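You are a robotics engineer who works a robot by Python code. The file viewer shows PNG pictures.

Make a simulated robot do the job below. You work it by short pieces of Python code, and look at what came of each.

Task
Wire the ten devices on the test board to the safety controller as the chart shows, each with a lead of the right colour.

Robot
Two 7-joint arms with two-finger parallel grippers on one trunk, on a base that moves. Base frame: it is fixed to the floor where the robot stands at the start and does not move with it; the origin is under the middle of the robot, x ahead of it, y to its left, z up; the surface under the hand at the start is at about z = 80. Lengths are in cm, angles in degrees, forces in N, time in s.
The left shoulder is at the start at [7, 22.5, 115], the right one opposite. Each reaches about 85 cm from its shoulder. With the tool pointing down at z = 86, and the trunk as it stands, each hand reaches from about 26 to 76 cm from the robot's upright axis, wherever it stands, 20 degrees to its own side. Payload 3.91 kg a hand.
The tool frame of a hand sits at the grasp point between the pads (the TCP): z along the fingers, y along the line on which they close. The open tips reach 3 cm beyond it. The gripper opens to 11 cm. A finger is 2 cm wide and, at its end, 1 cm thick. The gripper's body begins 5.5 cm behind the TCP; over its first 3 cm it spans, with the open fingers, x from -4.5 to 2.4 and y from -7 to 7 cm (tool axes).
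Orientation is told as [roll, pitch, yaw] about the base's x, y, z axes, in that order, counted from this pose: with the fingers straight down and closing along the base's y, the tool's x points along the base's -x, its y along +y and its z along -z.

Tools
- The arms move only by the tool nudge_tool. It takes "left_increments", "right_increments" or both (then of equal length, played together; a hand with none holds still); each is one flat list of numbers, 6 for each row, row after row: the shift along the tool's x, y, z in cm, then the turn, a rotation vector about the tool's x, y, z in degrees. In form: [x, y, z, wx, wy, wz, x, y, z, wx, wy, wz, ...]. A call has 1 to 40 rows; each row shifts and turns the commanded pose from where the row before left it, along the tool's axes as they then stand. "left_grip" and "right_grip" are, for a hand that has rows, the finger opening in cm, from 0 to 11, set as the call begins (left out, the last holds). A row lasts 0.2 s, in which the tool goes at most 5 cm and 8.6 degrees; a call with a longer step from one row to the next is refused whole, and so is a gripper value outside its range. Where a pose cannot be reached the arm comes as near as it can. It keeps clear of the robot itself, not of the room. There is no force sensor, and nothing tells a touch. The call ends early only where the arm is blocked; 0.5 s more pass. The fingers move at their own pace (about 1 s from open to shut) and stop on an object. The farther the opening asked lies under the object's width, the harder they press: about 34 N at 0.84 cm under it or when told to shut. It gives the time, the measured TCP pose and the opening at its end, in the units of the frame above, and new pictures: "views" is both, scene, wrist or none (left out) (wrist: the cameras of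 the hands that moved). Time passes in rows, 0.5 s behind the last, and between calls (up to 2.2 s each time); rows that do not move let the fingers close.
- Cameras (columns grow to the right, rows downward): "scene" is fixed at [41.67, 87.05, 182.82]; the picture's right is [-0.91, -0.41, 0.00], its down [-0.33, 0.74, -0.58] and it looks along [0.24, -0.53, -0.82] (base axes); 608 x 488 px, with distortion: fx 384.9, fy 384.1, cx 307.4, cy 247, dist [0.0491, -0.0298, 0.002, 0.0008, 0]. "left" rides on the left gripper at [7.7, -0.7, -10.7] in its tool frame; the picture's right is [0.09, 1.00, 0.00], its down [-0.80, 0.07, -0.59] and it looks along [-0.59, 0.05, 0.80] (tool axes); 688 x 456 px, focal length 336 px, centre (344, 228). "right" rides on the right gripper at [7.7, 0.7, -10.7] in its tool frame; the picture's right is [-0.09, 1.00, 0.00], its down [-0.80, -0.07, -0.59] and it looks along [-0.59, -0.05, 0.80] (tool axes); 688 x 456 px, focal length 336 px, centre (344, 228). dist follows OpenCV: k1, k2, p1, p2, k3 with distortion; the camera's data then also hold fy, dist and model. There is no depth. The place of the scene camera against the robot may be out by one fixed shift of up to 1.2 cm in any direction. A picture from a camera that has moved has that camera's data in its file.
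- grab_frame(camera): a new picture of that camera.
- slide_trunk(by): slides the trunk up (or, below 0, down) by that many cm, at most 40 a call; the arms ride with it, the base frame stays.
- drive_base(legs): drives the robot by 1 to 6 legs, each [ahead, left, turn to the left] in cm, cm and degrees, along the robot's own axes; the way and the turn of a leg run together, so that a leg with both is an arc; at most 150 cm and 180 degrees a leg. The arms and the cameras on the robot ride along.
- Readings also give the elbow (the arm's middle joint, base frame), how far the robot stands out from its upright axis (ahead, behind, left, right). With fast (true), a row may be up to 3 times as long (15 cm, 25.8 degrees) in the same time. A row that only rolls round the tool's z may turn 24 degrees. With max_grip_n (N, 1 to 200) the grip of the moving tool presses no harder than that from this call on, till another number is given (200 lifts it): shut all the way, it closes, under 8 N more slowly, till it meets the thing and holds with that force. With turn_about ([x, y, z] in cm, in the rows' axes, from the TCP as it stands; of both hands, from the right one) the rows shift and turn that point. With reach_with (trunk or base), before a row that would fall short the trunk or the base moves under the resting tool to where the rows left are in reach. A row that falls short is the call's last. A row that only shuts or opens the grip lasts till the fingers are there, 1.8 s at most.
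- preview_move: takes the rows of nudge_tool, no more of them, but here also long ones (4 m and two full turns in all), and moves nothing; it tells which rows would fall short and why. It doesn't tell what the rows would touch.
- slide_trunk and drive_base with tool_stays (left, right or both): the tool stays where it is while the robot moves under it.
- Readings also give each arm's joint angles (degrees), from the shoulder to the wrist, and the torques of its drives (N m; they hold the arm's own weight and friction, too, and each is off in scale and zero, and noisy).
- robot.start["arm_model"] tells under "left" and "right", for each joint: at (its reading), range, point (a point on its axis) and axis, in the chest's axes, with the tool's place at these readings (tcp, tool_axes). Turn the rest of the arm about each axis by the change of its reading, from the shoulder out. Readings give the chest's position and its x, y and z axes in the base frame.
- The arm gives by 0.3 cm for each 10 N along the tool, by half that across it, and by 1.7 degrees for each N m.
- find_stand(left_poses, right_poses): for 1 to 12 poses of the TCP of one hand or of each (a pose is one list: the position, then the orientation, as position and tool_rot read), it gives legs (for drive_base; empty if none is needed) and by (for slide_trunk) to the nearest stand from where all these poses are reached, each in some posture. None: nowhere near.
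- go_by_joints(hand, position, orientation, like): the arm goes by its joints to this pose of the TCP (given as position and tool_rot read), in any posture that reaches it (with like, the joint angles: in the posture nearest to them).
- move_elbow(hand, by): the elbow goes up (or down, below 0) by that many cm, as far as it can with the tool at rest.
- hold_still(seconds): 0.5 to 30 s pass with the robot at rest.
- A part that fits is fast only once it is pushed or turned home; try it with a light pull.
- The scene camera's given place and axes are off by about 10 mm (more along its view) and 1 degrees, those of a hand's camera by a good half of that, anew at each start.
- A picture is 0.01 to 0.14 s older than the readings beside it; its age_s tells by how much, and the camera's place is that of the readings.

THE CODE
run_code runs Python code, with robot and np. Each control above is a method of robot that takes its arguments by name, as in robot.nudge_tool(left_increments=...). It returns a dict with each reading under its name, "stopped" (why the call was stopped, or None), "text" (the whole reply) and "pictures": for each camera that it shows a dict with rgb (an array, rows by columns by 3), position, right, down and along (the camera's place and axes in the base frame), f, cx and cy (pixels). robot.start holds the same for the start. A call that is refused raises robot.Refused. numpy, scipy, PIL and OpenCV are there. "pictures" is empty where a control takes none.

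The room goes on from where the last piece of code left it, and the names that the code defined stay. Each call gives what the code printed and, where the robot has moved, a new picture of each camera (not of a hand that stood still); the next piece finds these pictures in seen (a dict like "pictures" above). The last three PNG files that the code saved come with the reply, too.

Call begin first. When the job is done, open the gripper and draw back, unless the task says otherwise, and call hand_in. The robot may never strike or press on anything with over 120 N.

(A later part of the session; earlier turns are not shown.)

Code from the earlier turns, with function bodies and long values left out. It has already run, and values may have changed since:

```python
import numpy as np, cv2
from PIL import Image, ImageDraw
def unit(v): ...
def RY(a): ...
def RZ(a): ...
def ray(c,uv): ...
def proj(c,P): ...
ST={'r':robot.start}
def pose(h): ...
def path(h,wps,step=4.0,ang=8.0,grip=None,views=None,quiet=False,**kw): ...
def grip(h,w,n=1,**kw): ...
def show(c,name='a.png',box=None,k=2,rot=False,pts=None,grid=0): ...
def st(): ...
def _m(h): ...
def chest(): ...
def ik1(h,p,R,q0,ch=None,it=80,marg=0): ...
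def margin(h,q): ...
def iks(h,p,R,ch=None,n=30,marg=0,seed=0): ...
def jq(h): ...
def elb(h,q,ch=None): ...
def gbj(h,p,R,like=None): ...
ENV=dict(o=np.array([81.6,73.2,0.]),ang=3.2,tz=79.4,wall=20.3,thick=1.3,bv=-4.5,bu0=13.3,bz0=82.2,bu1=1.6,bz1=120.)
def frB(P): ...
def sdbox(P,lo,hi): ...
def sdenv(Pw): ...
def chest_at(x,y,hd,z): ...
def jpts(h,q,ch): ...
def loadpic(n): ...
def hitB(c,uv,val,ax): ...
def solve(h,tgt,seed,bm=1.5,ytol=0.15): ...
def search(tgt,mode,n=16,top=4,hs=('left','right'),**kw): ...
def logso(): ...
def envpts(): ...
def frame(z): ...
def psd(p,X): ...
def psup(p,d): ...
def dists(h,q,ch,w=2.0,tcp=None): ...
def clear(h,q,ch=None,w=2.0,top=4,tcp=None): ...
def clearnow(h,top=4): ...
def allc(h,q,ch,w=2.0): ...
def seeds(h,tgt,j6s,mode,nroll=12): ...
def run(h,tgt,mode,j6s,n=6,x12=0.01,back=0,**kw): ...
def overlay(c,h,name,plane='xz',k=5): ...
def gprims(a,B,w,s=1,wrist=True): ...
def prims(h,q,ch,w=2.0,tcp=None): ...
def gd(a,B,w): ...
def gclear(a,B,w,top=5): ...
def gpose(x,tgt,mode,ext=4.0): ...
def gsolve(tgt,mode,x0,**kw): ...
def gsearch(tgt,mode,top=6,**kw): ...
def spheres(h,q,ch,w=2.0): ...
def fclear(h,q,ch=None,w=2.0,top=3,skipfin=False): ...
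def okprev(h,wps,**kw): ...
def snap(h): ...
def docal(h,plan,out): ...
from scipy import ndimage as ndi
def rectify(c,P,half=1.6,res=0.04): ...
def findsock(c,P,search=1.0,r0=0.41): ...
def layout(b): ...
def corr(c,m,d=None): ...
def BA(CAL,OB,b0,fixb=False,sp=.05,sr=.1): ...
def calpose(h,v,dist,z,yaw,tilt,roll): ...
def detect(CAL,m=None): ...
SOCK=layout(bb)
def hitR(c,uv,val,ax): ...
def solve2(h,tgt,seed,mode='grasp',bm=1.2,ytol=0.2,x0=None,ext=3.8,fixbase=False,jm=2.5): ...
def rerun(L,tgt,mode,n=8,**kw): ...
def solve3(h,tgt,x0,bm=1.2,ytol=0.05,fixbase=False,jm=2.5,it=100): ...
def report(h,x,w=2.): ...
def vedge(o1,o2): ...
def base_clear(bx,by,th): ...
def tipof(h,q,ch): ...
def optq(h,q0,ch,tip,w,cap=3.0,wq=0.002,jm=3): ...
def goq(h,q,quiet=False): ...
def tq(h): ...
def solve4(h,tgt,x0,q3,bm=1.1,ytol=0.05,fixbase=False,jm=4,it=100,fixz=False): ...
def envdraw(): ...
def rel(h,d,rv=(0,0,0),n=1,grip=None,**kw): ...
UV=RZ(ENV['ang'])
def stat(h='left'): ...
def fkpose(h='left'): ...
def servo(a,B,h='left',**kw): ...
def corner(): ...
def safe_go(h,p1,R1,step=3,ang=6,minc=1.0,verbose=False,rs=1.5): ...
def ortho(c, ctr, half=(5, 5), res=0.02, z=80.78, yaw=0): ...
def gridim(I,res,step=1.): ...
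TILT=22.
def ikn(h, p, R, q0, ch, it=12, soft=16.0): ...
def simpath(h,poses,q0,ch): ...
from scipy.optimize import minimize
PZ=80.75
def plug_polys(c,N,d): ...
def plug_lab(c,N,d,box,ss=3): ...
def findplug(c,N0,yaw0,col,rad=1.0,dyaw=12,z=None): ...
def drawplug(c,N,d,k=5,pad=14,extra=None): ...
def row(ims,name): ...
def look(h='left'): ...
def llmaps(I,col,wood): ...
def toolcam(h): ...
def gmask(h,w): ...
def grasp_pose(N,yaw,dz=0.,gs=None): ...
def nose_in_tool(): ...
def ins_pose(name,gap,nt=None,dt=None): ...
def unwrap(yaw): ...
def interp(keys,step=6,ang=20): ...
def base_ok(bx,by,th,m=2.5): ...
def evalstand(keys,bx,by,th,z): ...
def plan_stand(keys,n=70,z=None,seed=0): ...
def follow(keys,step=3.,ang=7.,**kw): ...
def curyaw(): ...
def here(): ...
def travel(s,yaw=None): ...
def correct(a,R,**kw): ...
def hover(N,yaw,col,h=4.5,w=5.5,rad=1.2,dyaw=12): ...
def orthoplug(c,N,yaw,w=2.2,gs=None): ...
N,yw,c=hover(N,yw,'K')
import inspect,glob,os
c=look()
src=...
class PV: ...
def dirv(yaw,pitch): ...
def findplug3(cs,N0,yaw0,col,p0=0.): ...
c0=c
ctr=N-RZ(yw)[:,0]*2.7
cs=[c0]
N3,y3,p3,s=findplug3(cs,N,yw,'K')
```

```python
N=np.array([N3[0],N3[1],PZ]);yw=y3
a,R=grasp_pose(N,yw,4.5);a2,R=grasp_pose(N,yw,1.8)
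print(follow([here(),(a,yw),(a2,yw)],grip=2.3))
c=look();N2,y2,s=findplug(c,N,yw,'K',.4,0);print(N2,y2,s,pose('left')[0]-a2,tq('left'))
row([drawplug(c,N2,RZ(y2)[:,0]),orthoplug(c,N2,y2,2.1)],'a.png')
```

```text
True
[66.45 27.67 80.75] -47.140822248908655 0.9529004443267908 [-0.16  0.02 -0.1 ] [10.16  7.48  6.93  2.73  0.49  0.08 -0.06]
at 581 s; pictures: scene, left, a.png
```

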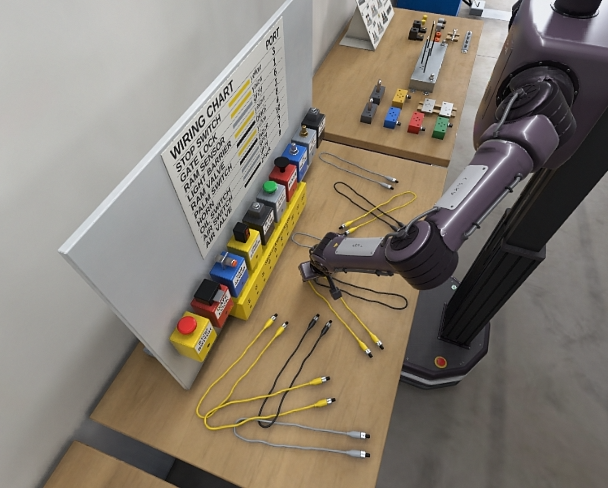

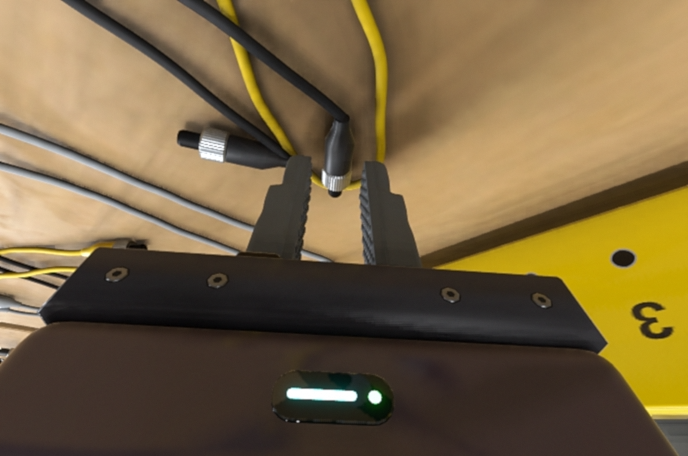

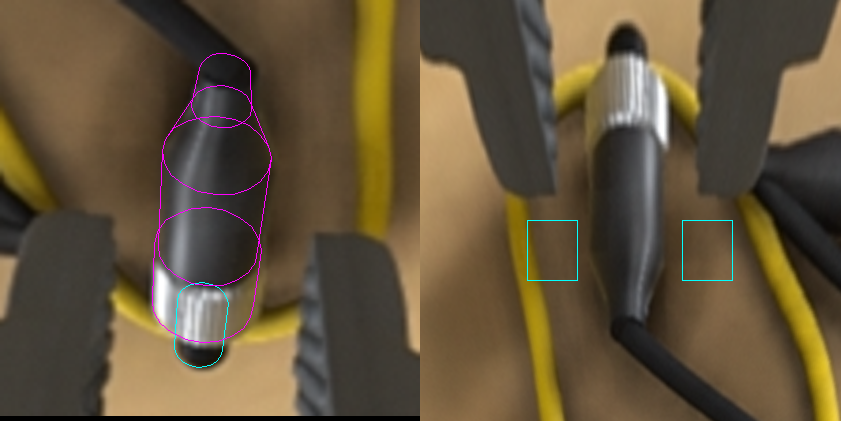

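```python
a,R=grasp_pose(N2,y2,0.);t0=tq('left')
p,B=pose('left');d=a-p;d[2]+=0.05
r=rel('left',d,n=3,grip=2.0);print(pose('left')[0]-a,tq('left')-t0,r['left_width'])
c1=look()
w=grip('left',0);print(w,pose('left')[0]-a,tq('left')-t0)
c2=look()
row([show(c_,None,box=(260,110,420,270),k=4) for c_ in(c1,c2)],'a.png')
```

```text
[-0.01 -0.11  0.49] [-1.52 -0.95 -2.1  -0.7  -0.35 -0.14  0.08] 2.03
1.33 [0.23 0.07 0.4 ] [-3.13 -1.42 -2.6   0.01 -0.52  0.17  0.07]
at 583 s; pictures: scene, left, a.png
```

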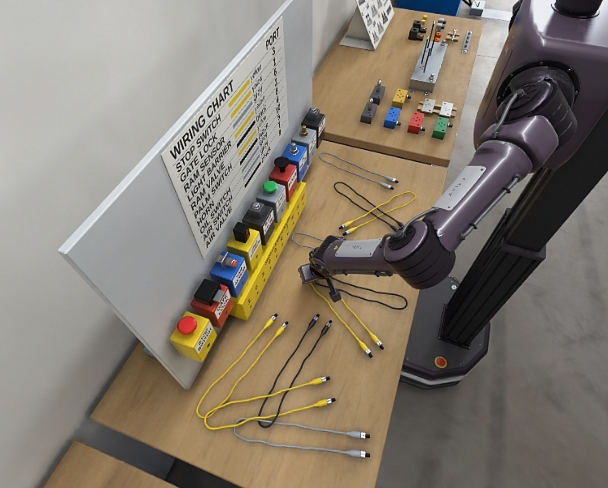

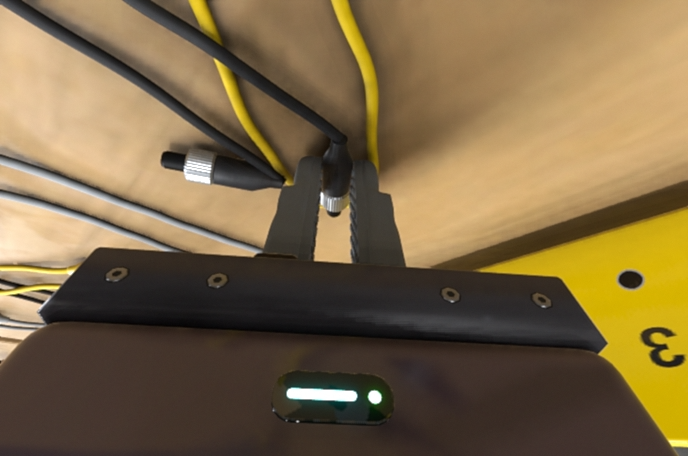

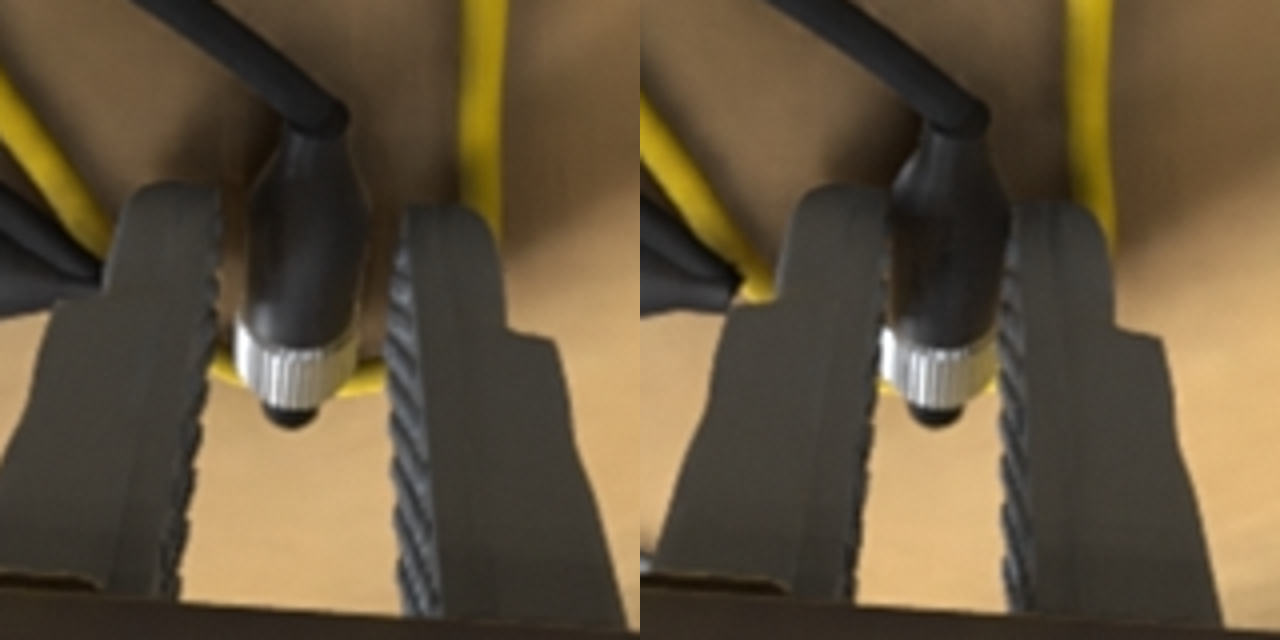

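```python
src='''
TSIG=np.array([.55,.45,.45,.3,.1,.09,.07])
def jac(h,pt=None):
    P,A,a,B=jpts(h,jq(h),chest());pt=a if pt is None else pt
    return np.cross(A,(pt-P)/100.)
def force(dt,h='left',off=(0,0,3)):
    P,A,a,B=jpts(h,jq(h),chest());J=np.cross(A,(a+B@np.array(off,float)-P)/100.)
    return -np.linalg.lstsq(J/TSIG[:,None],dt/TSIG,rcond=None)[0]
def fkpos(h='left'):
    P,A,a,B=jpts(h,jq(h),chest());return a
'''
open('lib13.py','w').write(src);exec(src)
print(force(tq('left')-t0),pose('left')[0],fkpos())
for i in range(4):
    rel('left',[0,0,.2],n=1);print(force(tq('left')-t0).round(1),pose('left')[0],fkpos(),ST['r']['left_width'])
c3=look()
row([show(c_,None,box=(260,110,420,270),k=4) for c_ in(c2,c3)],'a.png')
```

```text
[-0.01  2.05  7.58] [63.88 30.76 83.56] [63.6  30.6  83.72]
[0.9 1.  2.6] [63.85 30.75 83.59] [63.66 30.45 83.8 ] 1.33
[ 0.1 -0.  -0.4] [63.6  30.63 83.63] [63.44 30.38 83.94] 1.33
[ 0.6 -0.2 -1.4] [63.75 30.69 83.83] [63.57 30.41 84.23] 1.33
[ 0.1  0.3 -0. ] [63.71 30.73 84.03] [63.41 30.43 84.32] 1.32
at 585 s; pictures: scene, left, a.png
```

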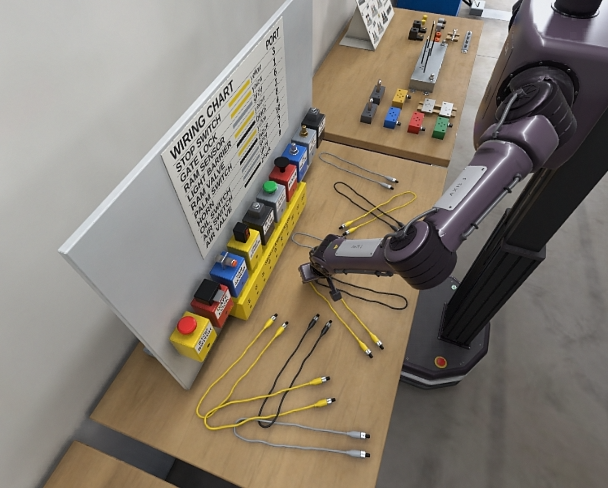

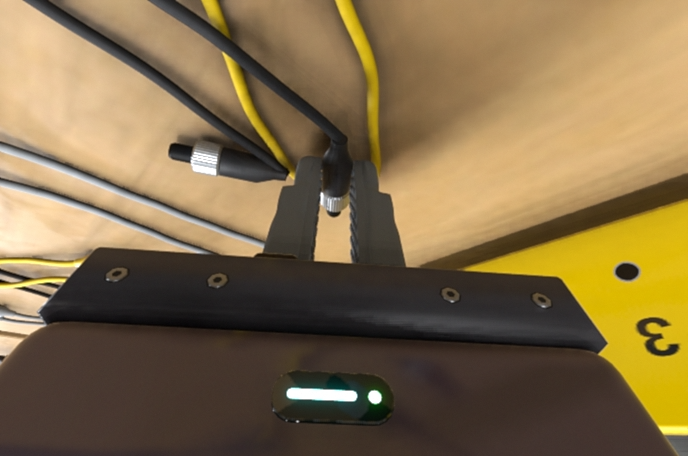

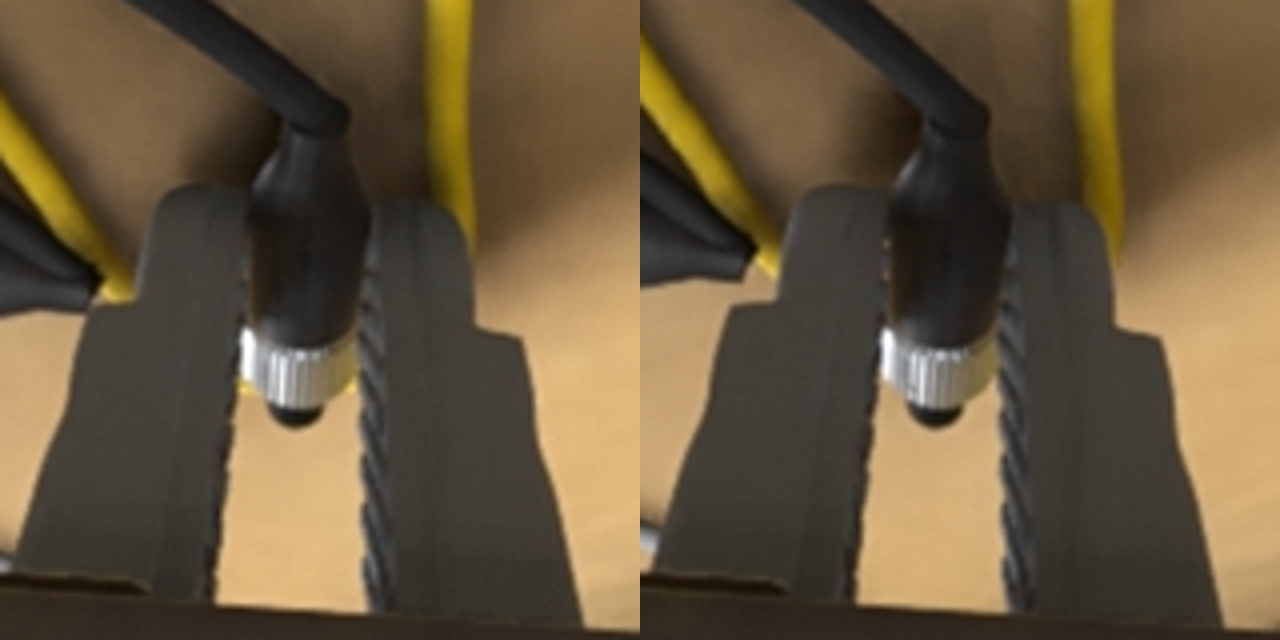

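```python
import time
tc=toolcam('left');print(tc['position'])
Pg,Bg=np.array([63.66,30.62,83.6]),c3['B']
nt=Bg.T@(np.array([N2[0],N2[1],80.7])-Pg);nt[1]=0;dt=Bg.T@RZ(y2)[:,0];dt[1]=0;dt=unit(dt);print(nt,dt,nose_in_tool())
a,R=ins_pose('P10',3.0,nt,dt);p,y=here()
ok=follow([(p,y),(p+[0,0,7],y),(a+[-4,0,3.5],ENV['ang']),(a,ENV['ang'])],step=2.5,ang=6);print(ok,fclear('left',jq('left')),ST['r']['left_width'])
c=look();c4=c
show(c,'a.png',box=(240,100,440,280),k=5,pts=proj(c,[SOCK['P10'],c['tcp']+c['B']@nt]))
print(findsock(c,SOCK['P10']),proj(c,SOCK['P10']))
```

```text
[  7.73  -0.12 -11.36]
[-2.69  0.    4.21] [-0.93  0.    0.37] (array([-2.92,  0.  ,  3.78]), array([-0.93,  0.  ,  0.37]))
True [(4.2, 'fin', 'table'), (5.1, 'fin', 'ctrl'), (5.1, 'box', 'dev')] 1.32
(array([331.78, 235.63]), np.float64(0.4581587810912648), np.float64(0.006151199391897413), np.float64(108.59869668971375)) [329.92 237.2 ]
at 590 s; pictures: scene, left, a.png
```

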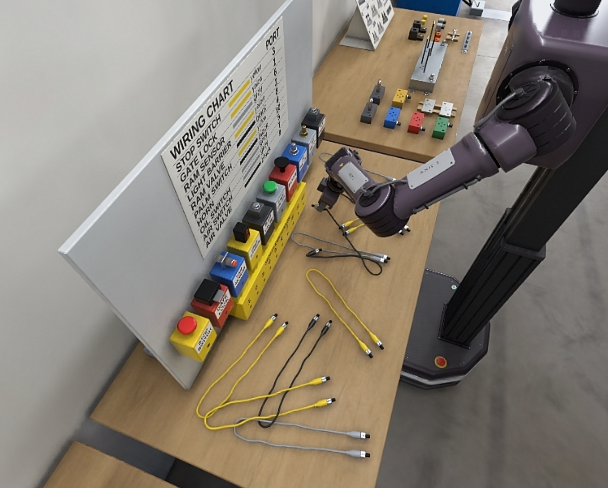

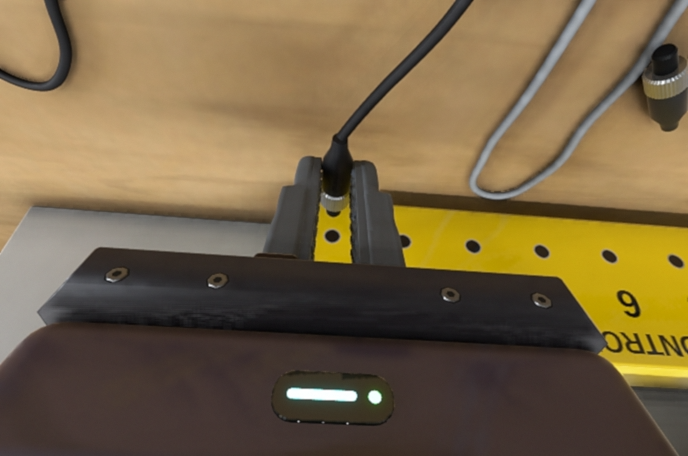

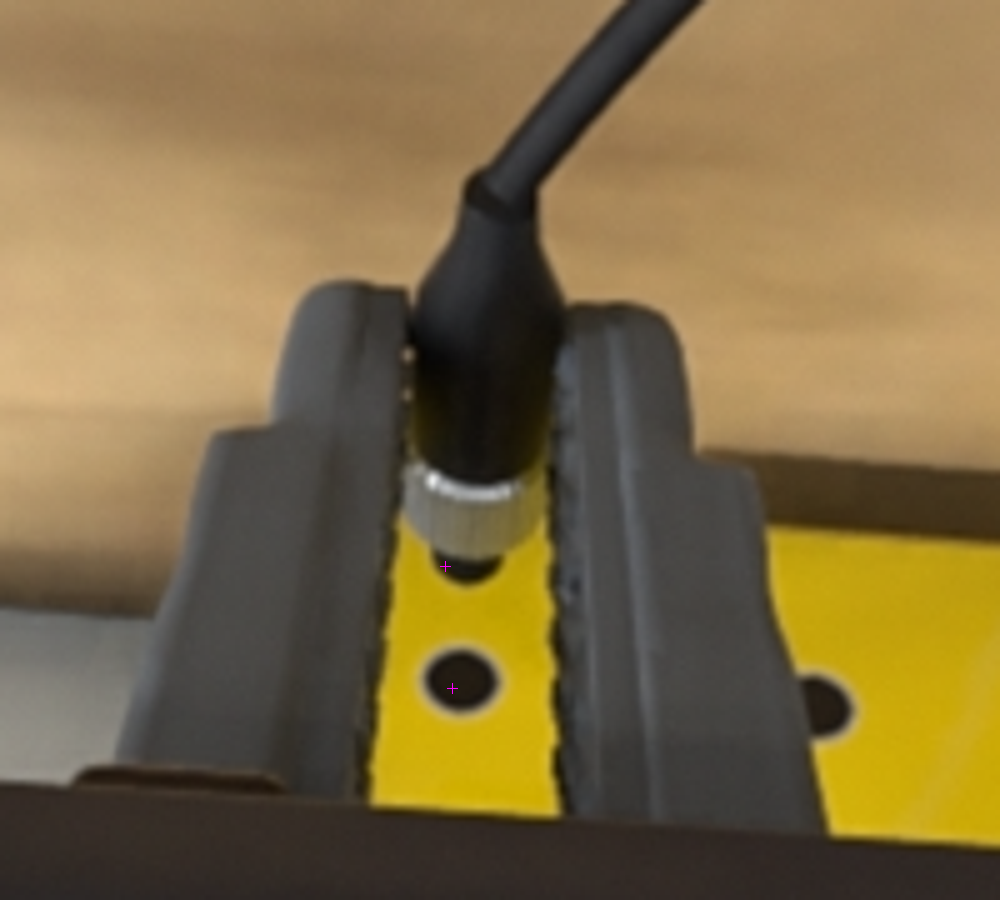

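```python
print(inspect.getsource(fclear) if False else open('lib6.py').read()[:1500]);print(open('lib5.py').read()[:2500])
def obs_pose(T,az,el,off=(3,0,10),flip=False):
    z=RZ(az)@RY(el)[:,0]; x=unit(np.cross(z,[0,0,1]))*( -1 if flip else 1)   # x to the right of z (toward the board when looking +y)
    R=np.c_[x,np.cross(z,x),z];return T-R@np.array(off,float),R
T=SOCK['P10']-UV[:,0]*2.5
for az in(45,55,65):
  for el in(15,22,30):
    p,R=obs_pose(T,az,el);qs=iks('right',p,R,n=16)
    if qs: 
        q=qs[0];print(az,el,p.round(1),q.round(0),round(margin('right',q)),fclear('right',q),elb('right',q).round(0))
    else: print(az,el,None)
```

```text
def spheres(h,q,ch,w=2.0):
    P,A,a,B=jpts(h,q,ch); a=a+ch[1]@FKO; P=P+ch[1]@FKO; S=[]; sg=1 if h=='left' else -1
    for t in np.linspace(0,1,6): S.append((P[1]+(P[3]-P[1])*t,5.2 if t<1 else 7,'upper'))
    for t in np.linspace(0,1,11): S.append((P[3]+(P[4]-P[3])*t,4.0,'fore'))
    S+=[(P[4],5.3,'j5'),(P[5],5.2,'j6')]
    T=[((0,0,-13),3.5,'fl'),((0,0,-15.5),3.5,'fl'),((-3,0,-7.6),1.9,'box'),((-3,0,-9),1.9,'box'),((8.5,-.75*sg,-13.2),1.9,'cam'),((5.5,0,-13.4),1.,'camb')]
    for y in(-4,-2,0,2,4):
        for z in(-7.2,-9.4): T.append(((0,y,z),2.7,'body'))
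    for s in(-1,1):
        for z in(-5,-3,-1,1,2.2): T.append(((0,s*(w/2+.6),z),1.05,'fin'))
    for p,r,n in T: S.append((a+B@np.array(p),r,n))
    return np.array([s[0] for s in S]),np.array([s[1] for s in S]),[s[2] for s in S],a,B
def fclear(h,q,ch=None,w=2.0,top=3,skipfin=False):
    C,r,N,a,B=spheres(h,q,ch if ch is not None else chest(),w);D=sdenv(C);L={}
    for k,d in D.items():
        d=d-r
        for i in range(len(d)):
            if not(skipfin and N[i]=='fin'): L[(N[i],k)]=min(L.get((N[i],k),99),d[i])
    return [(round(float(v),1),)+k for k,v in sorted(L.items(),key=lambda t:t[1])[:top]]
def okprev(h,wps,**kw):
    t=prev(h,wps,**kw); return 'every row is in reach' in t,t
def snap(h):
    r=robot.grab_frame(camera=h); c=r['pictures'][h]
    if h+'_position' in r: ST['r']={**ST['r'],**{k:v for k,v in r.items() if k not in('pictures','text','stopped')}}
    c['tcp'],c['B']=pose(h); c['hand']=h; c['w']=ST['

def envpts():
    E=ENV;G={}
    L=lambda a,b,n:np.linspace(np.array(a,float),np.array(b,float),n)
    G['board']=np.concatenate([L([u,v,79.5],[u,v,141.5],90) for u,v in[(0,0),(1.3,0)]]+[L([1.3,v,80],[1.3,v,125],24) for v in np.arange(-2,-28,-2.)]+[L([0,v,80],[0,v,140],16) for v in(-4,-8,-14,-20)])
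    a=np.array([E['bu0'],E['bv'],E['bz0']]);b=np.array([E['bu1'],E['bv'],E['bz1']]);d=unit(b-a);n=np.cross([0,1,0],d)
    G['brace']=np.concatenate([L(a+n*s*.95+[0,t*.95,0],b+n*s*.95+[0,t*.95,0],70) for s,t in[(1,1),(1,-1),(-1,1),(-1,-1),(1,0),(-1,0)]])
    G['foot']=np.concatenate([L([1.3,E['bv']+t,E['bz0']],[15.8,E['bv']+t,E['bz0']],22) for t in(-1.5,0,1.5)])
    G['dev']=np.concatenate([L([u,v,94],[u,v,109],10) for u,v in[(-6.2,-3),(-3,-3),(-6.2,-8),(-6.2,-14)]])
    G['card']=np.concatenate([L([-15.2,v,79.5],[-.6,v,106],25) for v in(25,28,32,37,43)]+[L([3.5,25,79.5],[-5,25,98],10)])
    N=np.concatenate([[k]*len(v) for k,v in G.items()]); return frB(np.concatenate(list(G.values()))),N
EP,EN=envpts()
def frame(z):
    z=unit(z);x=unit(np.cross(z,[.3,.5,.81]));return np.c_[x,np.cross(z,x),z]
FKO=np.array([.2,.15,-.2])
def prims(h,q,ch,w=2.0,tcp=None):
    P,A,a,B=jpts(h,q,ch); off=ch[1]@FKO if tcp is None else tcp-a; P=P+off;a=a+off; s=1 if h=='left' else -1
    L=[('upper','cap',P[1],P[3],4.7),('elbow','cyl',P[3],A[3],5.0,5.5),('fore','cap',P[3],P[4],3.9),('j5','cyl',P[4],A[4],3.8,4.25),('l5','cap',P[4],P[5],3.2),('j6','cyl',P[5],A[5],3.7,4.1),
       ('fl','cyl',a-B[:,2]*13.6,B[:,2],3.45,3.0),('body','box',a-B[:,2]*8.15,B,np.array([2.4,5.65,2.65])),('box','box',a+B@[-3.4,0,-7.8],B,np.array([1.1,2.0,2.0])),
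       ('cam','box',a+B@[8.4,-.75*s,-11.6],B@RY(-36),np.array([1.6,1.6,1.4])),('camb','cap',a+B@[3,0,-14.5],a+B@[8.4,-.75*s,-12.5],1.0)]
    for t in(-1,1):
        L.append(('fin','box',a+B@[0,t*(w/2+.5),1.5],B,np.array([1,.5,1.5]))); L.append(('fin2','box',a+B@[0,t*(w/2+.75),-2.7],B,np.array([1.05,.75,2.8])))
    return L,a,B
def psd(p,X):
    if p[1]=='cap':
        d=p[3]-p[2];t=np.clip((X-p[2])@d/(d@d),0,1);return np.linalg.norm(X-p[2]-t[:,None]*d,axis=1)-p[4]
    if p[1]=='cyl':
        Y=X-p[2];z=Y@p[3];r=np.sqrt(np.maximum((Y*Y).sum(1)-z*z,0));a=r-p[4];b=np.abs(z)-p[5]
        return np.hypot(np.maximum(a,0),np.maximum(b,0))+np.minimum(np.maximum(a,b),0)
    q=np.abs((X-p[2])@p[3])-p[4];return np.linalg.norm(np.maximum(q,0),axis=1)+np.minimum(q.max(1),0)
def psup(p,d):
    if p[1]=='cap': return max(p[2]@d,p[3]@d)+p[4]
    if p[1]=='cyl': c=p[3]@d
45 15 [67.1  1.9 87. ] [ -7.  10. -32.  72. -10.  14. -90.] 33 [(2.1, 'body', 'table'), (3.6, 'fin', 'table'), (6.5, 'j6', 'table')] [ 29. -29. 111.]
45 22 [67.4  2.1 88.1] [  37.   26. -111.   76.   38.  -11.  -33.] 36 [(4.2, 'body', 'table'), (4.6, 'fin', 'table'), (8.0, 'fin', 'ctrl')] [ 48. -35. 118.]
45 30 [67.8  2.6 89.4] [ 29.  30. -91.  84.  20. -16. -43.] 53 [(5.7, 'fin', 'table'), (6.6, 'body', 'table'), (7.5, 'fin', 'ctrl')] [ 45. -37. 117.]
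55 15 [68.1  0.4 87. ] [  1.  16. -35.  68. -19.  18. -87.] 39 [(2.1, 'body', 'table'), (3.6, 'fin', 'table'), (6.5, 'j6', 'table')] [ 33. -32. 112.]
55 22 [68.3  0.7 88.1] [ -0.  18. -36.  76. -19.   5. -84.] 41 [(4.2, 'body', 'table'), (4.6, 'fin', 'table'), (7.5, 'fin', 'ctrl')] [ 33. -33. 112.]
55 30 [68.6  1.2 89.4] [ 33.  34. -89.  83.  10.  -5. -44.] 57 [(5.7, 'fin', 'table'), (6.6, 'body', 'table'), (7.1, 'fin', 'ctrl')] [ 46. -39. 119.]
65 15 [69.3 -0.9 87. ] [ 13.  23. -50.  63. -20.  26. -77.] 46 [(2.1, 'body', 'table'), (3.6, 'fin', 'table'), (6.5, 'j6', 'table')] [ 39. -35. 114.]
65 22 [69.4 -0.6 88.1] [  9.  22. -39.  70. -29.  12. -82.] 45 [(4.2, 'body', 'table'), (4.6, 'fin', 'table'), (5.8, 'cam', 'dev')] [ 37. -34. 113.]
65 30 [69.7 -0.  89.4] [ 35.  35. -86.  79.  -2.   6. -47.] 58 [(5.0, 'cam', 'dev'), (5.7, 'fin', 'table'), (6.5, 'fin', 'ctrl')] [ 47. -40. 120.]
at 590 s; pictures: none, as the robot has not moved
```

```python
def armdist(qr,wr=0.,ql=None):
    C,r,Nn,_,_=spheres('right',qr,chest(),wr);C2,r2,N2_,_,_=spheres('left',jq('left') if ql is None else ql,chest(),2)
    D=np.linalg.norm(C[:,None]-C2[None],axis=2)-r[:,None]-r2[None];i,j=np.unravel_index(D.argmin(),D.shape);return round(D.min(),1),Nn[i],N2_[j]
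po,Ro=obs_pose(T,58,19,(3,0,15));q,e=ik1('right',po,Ro,[33,34,-89,83,10,-5,-44]);print(po,q,e,fclear('right',q),armdist(q))
ph=po+[-8,-16,16];qh,e=ik1('right',ph,Ro,q);print(ph,qh,e,fclear('right',qh),armdist(qh))
q0=jq('right')
for t in np.linspace(0,1,9):
    qq=q0+(qh-q0)*t;print(jpts('right',qq,chest())[2].round(0),fclear('right',qq,top=1),armdist(qq))
```

```text
[66.01 -3.87 89.28] [ 27.1   40.18 -90.49  81.65  20.43  12.82 -46.07] 0.0004525372648635241 [(4.9, 'body', 'table'), (5.8, 'fin', 'table'), (9.7, 'box', 'table')] (np.float64(3.0), 'fin', 'body')
[ 58.01 -19.87 105.28] [ 27.59  87.13 -92.23 121.88  21.79  19.47 -44.61] 0.004639007928608067 [(19.0, 'fin', 'dev'), (20.9, 'body', 'table'), (21.8, 'fin', 'table')] (np.float64(18.3), 'fin', 'j6')
[ 49. -79. 137.] [(43.0, 'upper', 'table')] (np.float64(34.6), 'upper', 'upper')
[ 57. -75. 138.] [(43.0, 'upper', 'table')] (np.float64(34.6), 'upper', 'upper')
[ 65. -69. 136.] [(41.6, 'fin', 'wall')] (np.float64(34.6), 'upper', 'upper')
[ 71. -62. 131.] [(35.1, 'fin', 'wall')] (np.float64(34.6), 'upper', 'upper')
[ 74. -53. 124.] [(31.2, 'fin', 'wall')] (np.float64(34.6), 'upper', 'upper')
[ 74. -44. 117.] [(25.6, 'fin', 'board')] (np.float64(34.6), 'upper', 'upper')
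[ 71. -35. 111.] [(18.1, 'fin', 'dev')] (np.float64(34.6), 'upper', 'upper')
[ 65. -27. 107.] [(14.6, 'fin', 'dev')] (np.float64(25.0), 'fin', 'j6')
[ 58. -20. 105.] [(19.0, 'fin', 'dev')] (np.float64(18.3), 'fin', 'j6')
at 590 s; pictures: none, as the robot has not moved
```

```python
RPARK=(jq('right'),chest()[1].T@(pose('right')[0]-chest()[0]),chest()[1].T@pose('right')[1])
grip('right',0.0)
r=gbj('right',ph,Ro,qh);print(jq('right'))
po,Ro=obs_pose(T,58,19,(3,0,16.5))
ok,t=okprev('right',[(po+[-1,-3,3],Ro),(po,Ro)]);print(ok)
if ok and np.linalg.norm(pose('right')[0]-ph)<1:
    path('right',[(po+[-1,-3,3],Ro),(po,Ro)],step=3);print(fclear('right',jq('right')),armdist(jq('right')))
    cr=look('right');u=proj(cr,T);show(cr,'a.png',box=(u[0]-90,u[1]-90,u[0]+90,u[1]+90),k=5,pts=proj(cr,[SOCK['P10'],c['tcp']+c['B']@nt]))
```

```text
right gbj [ 58.   -19.91 105.35] [-71.1, -0.2, 148.0] [  34.2   86.9 -100.1  121.4   23.2   20.   -44.7] elbow [34.19, -54.29, 137.99]
[  34.2   86.9 -100.1  121.4   23.2   20.   -44.7]
True
right at [65.35 -5.   89.66] [-71.0, -0.2, 148.0] err [ 0.09  0.07 -0.11] 0.2 w 0.01
[(5.4, 'body', 'table'), (6.3, 'fin', 'table'), (10.1, 'box', 'table')] (np.float64(3.8), 'fin', 'body')
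at 599 s; pictures: scene, right, a.png
```

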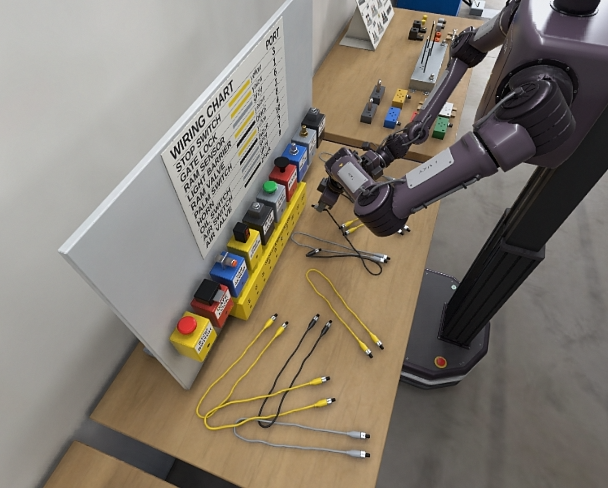

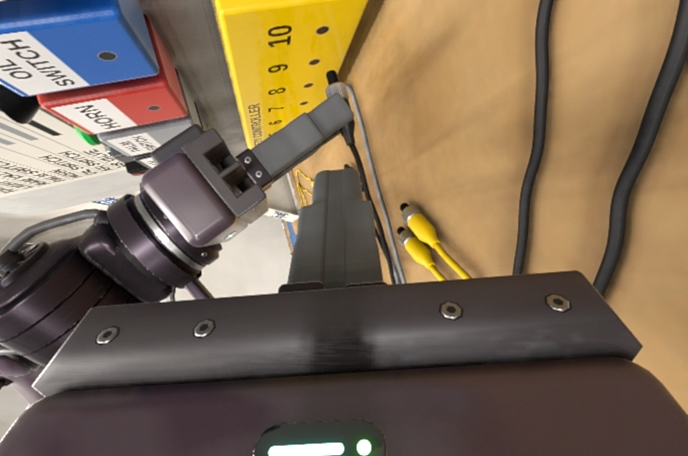

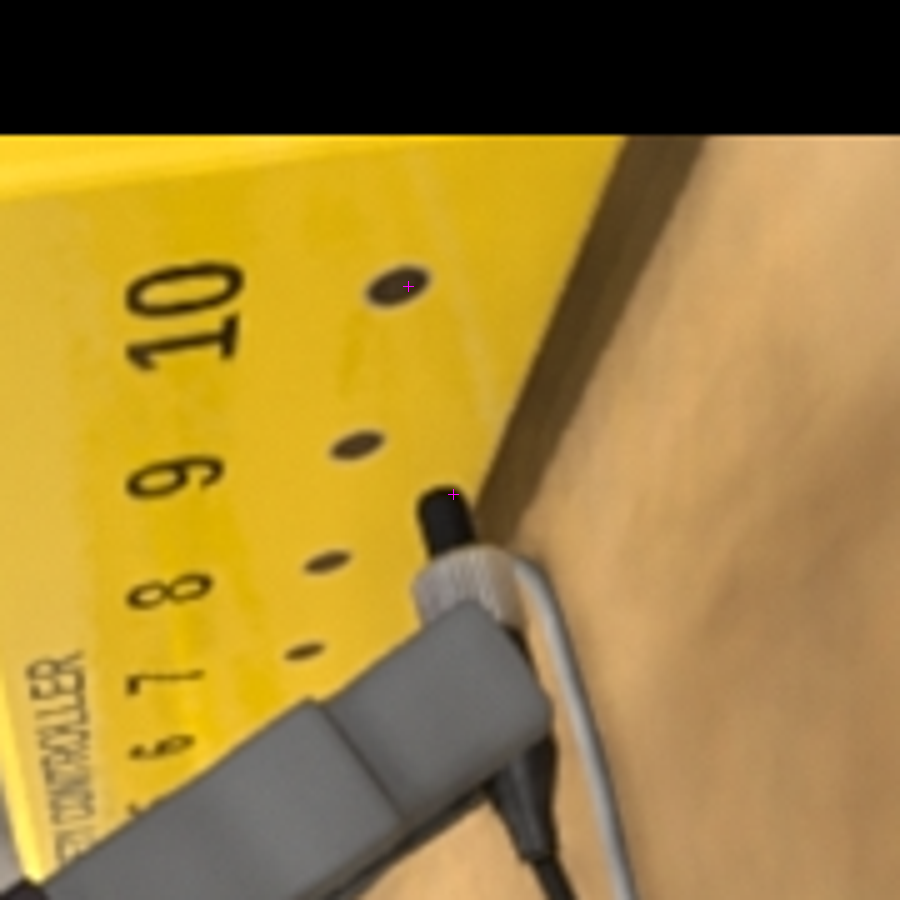

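```python
def overlay(cv,tcp,B,nt,dt,w,sh=(0,0),hw=60,k=7,extra=None):
    N=tcp+B@nt;d=B@dt;ctr=proj(cv,N-d*1.5);box=np.round(np.r_[ctr-hw,ctr+hw]).astype(int);I=show(cv,None,box=box,k=k);D=ImageDraw.Draw(I)
    f=lambda H:[tuple(q) for q in (H+sh-box[:2]+.5)*k]
    for _,l,H in plug_polys(cv,N,d): D.line(f(np.r_[H,H[:1]]),fill=(0,255,255) if l==1 else (255,0,255))
    for s in(-1,):
        for t in(0,1.):
            P=[tcp+B@[a,s*(w/2+t),z] for a,z in((-1,0),(-1,3),(1,3),(1,0))];D.line(f(proj(cv,P)),fill=(0,255,0))
    if extra is not None:
        for P in extra: D.line(f(proj(cv,P)),fill=(255,0,0))
    return I
def circ(P,r): return P+r*(np.outer(np.cos(np.linspace(0,6.3,30)),UV[:,1])+np.outer(np.sin(np.linspace(0,6.3,30)),[0,0,1]))
pl,Bl=pose('left');print(pl,c['tcp'])
row([overlay(cr,c['tcp'],c['B'],nt+[0,.2,0],dt,1.33,sh=(-2,0),extra=[circ(SOCK['P10'],.46)]),overlay(c,c['tcp'],c['B'],nt+[0,.2,0],dt,1.33,extra=[circ(SOCK['P10'],.46)])],'a.png')
```

```text
[71.39  6.23 87.55] [71.38  6.19 87.57]
at 599 s; pictures: a.png
```

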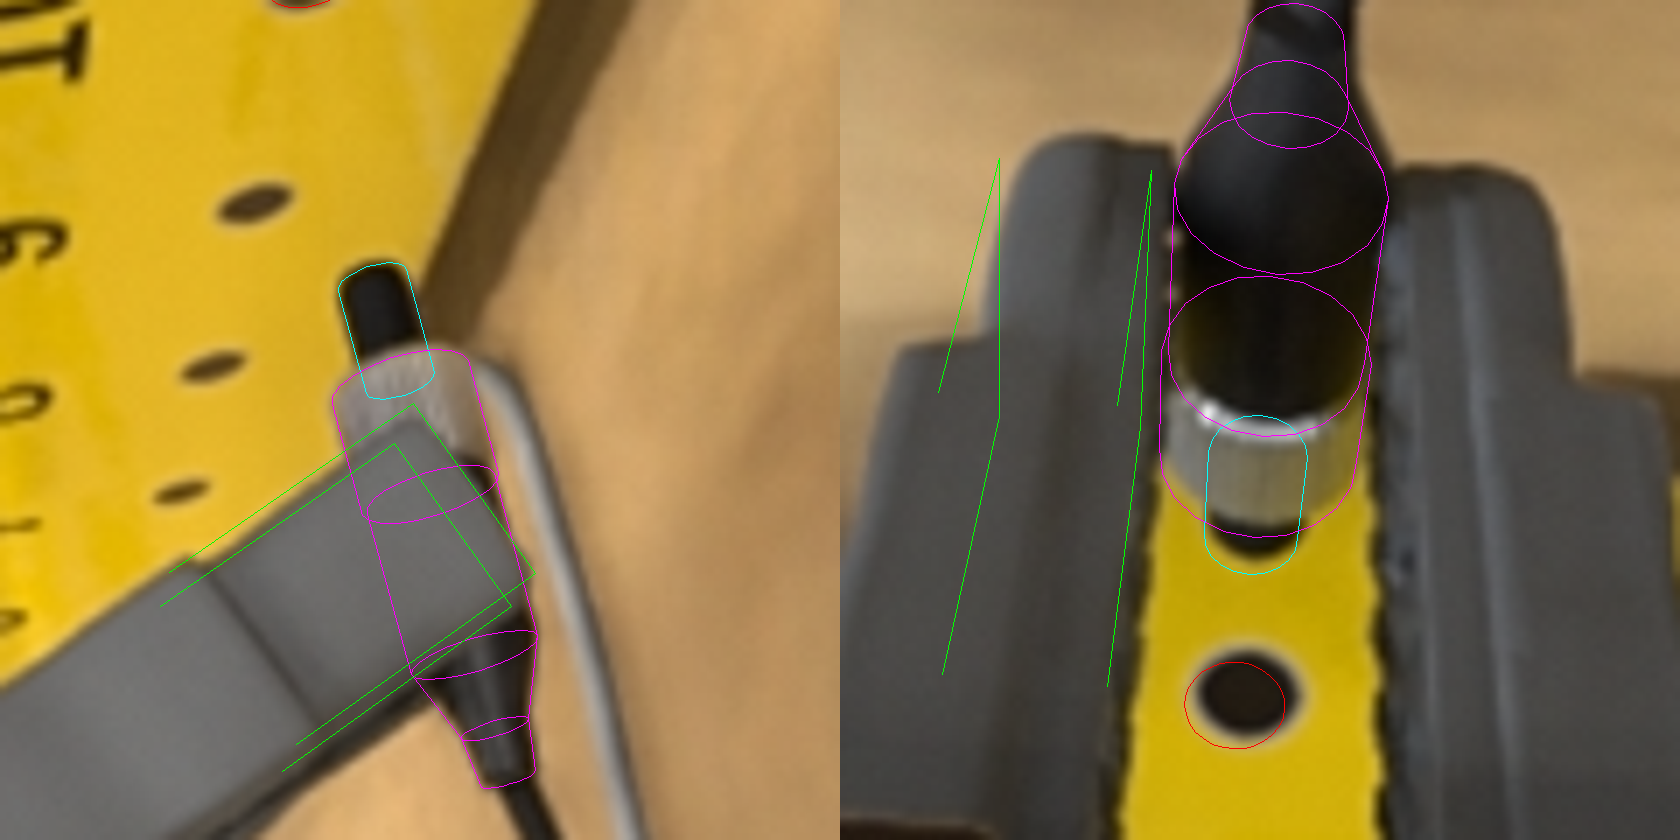

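```python
src='''
DT0=np.array([-np.cos(np.radians(TILT)),0,np.sin(np.radians(TILT))]);UP0=np.array([-np.sin(np.radians(TILT)),0,-np.cos(np.radians(TILT))])
HN=dict(h=-2.9,r=.33)
def nosepx(c,v0=216.,u0=333.,span=14):
    G=c['rgb'].astype(float).max(2);u0=u0-(v0-216)*.08
    vs=np.arange(v0-span,v0+span,.25);us=np.arange(-9,9.01,.25)
    P=ndi.map_coordinates(G,[vs[:,None]+us[None]*.08,u0+us[None]-(vs[:,None]-v0)*.08],order=1)
    pr=P[:,np.abs(us)<=2].mean(1);best=None
    for i in range(14,len(vs)-12):
        s=pr[i+4:i+12].min()-pr[i-9:i-4].max();s-=max(0,pr[i-9:i-4].max()-60)
        if best is None or s>best[0]: best=(s,i)
    i=best[1];lo=pr[i-10:i].min();hi=np.median(pr[i+6:i+12]);th=(lo+hi)/2
    j=i-8+np.argmax(pr[i-8:]>th);vt=vs[j-1]+.25*(th-pr[j-1])/(pr[j]-pr[j-1])
    rows=(vs>vt-3)&(vs<vt+.5);W=np.clip((hi*.8-P[rows])/(hi*.8-lo),0,1)*(np.abs(us)<7.6);uc=(W*us).sum()/W.sum()
    return np.array([u0+uc-(vt-v0)*.08,vt+uc*.08]),best[0]
def inhand(c,h=None,dt=None,**kw):
    px,s=nosepx(c,**kw);h=HN['h'] if h is None else h
    o,d=ray(c,px);o=c['B'].T@(o-c['tcp']);d=c['B'].T@d
    rr=HN['r'];t=(h+rr-o@UP0)/(d@UP0);return o+d*t-UP0*rr,px,s
def sockrel(c,name,search=.7):
    f=findsock2(c,SOCK[name],search)
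    if f is None: return None
    o,d=ray(c,f[0]);u=UV[:,0];return o+d*((SOCK[name]-o)@u)/(d@u),f
def findsock2(c,P,search=.7,r0=.45):
    res=0.04;I,X,uv=rectify(c,P,search+0.8,res);G=I.astype(float).max(2)
    n=17;yy,xx=np.mgrid[-n:n+1,-n:n+1]*res;rr=np.hypot(xx,yy)
    T=np.where(rr<r0-.06,-1.,0);ring=(rr>r0+.02)&(rr<r0+.12);T=T/-T.sum()+ring/ring.sum()
    S=ndi.correlate(G,T,mode='nearest');m=int(0.8/res);S2=S[m:-m,m:-m]
    i,j=np.unravel_index(np.argmax(S2),S2.shape);i+=m;j+=m
    ctr=np.array([i,j],float);Gs=ndi.gaussian_filter(G,.7);th=np.linspace(0,2*np.pi,32,endpoint=False);rs=np.arange(.25,.6,.01)/res
    for it in range(3):
        pr=ndi.map_coordinates(Gs,[ctr[0]+np.outer(np.sin(th),rs),ctr[1]+np.outer(np.cos(th),rs)],order=3,mode='nearest')
        gr=np.gradient(pr,axis=1);w=np.maximum(gr-.5*gr.max(1,keepdims=True),0);e=(w*rs).sum(1)/np.maximum(w.sum(1),1e-6)
        A=np.c_[np.sin(th),np.cos(th),np.ones(32)];s=np.linalg.lstsq(A,e,rcond=None)[0];ctr+=s[:2];rms=np.std(e-A@s)*res
    u=np.array([ndi.map_coordinates(uv[...,k].astype(float),ctr[:,None],order=1)[0] for k in(0,1)])
    if S[i,j]<12 or rms>.035 or not .38<s[2]*res<.52: return None
    return u,s[2]*res,rms,S[i,j]
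'''
open('lib14.py','w').write(src);exec(src)
print(nt@UP0)
for c_ in(c2,c3,c4): print(inhand(c_))
nt,_,_=inhand(c4);S,f=sockrel(c4,'P10');e=UV.T@(S-(c4['tcp']+c4['B']@nt));print(e,S-SOCK['P10'],UV.T@c4['B']@DT0)
rel('left',UV@(e-[1.8,0,0]),n=2)
c=look();S,f=sockrel(c,'P10');e=UV.T@(S-(c['tcp']+c['B']@nt));print(e,f,inhand(c))
t0=tq('left')
rel('left',UV@(e-[.5,0,0]),n=2)
c=look();cr=look('right')
row([overlay(cr,c['tcp'],c['B'],nt,DT0,1.33,sh=(-2,0),hw=40,k=9),overlay(c,c['tcp'],c['B'],nt,DT0,1.33,hw=40,k=9)],'a.png')
```

```text
-2.892904066750547
(array([-2.63,  0.09,  4.19]), array([333.1 , 216.51]), np.float64(139.2182117647059))
(array([-2.58,  0.13,  4.17]), array([333.03, 216.49]), np.float64(134.57735294117649))
(array([-2.54,  0.23,  4.15]), array([332.59, 216.3 ]), np.float64(129.72101176470596))
[ 3.32  0.06 -0.37] [-0.01  0.11 -0.13] [ 1.   -0.01 -0.01]
[ 1.83 -0.12  0.25] (array([331.41, 227.56]), np.float64(0.4545904571837824), np.float64(0.006410531250261996), np.float64(113.01649601820232)) (array([-3.  ,  0.13,  4.34]), array([332.6 , 216.31]), np.float64(106.98789411764713))
at 601 s; pictures: scene, left, a.png
```

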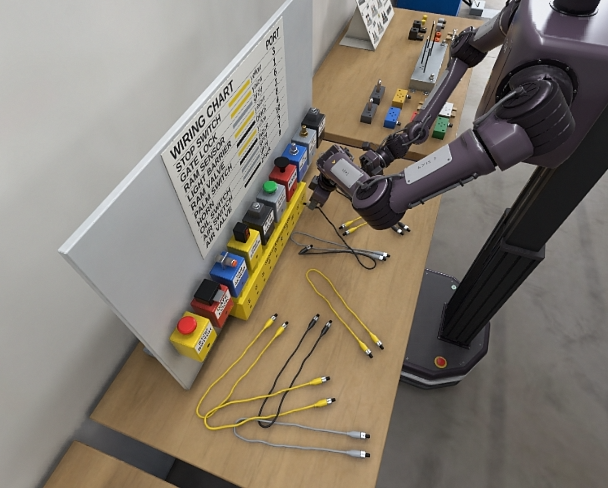

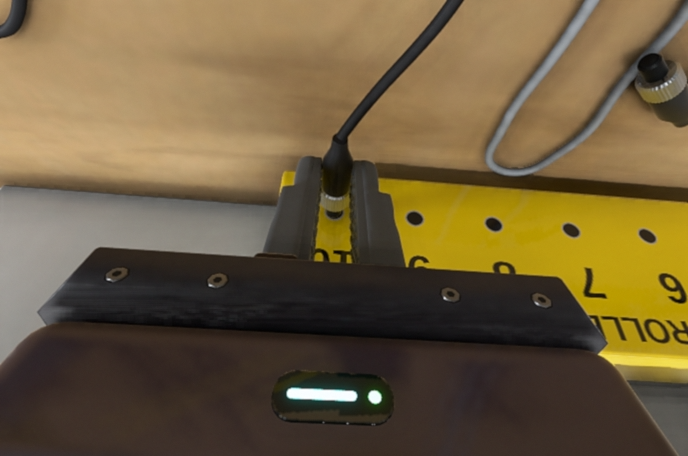

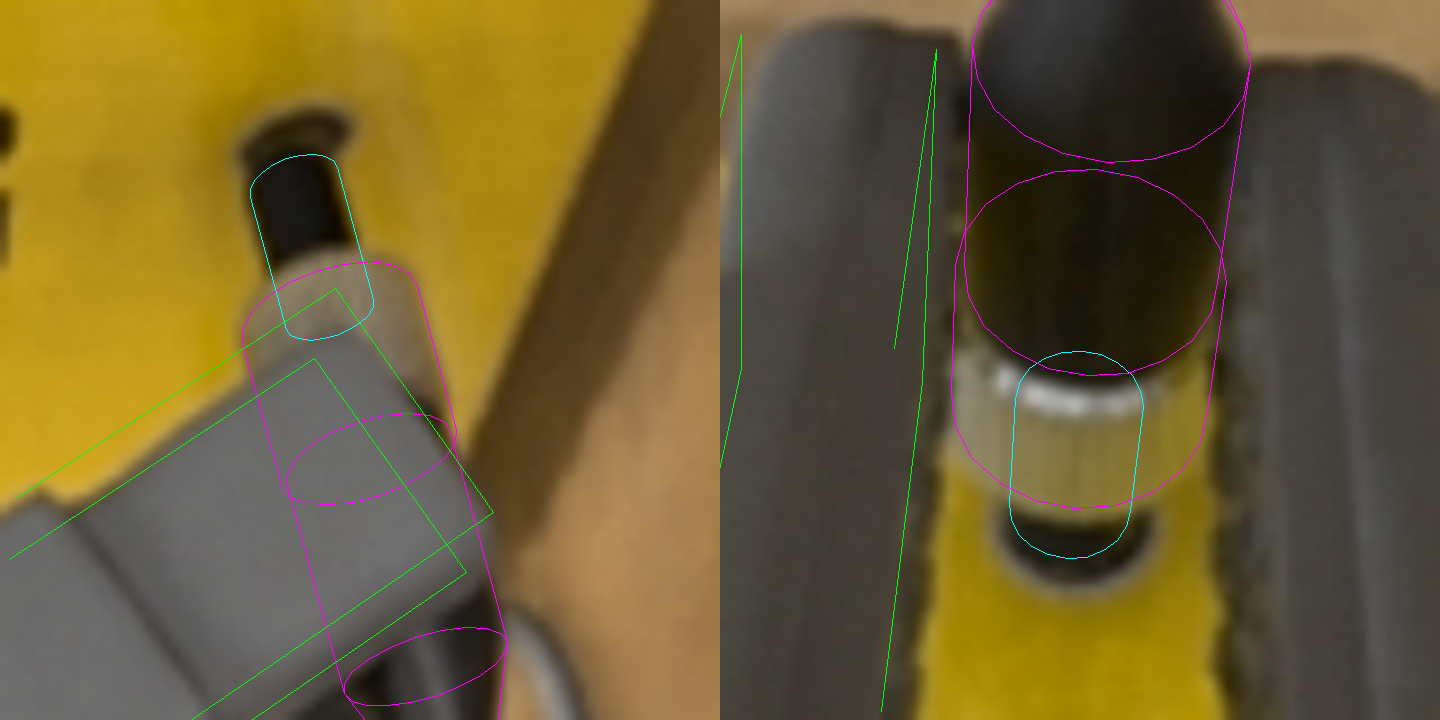

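```python
t0=(t0+tq('left'))/2;f0=fkpos();ims=[]
for i in range(7):
    rel('left',UV@[.3,0,0],n=1);F=UV.T@force(tq('left')-t0,off=nt);print(round(.3*(i+1),2),(UV.T@(fkpos()-f0)).round(2),F.round(1),ST['r']['left_width'])
    if i in(2,4,6) or np.linalg.norm(F)>9:
        cr=look('right');u=proj(cr,SOCK['P10']);ims.append(show(cr,None,box=(u[0]-30,u[1]-15,u[0]+40,u[1]+85),k=7))
    if np.linalg.norm(F)>9: break
row(ims,'a.png')
```

```text
0.3 [ 0.23 -0.01 -0.07] [-0.2  0.2  0. ] 1.32
0.6 [ 0.44  0.07 -0.12] [-1.8  1.  -1.3] 1.32
0.9 [ 0.69  0.15 -0.24] [-2.7  1.1 -2.2] 1.32
1.2 [ 0.84  0.05 -0.21] [-6.2  1.5  1.3] 1.32
1.5 [ 0.92  0.04 -0.19] [-8.3  1.1  2.2] 1.32
1.8 [ 1.38  0.13 -0.19] [-7.3  1.6 -0.8] 1.32
2.1 [ 1.25  0.18 -0.08] [-10.3   2.2   0.8] 1.32
at 604 s; pictures: scene, left, a.png
```

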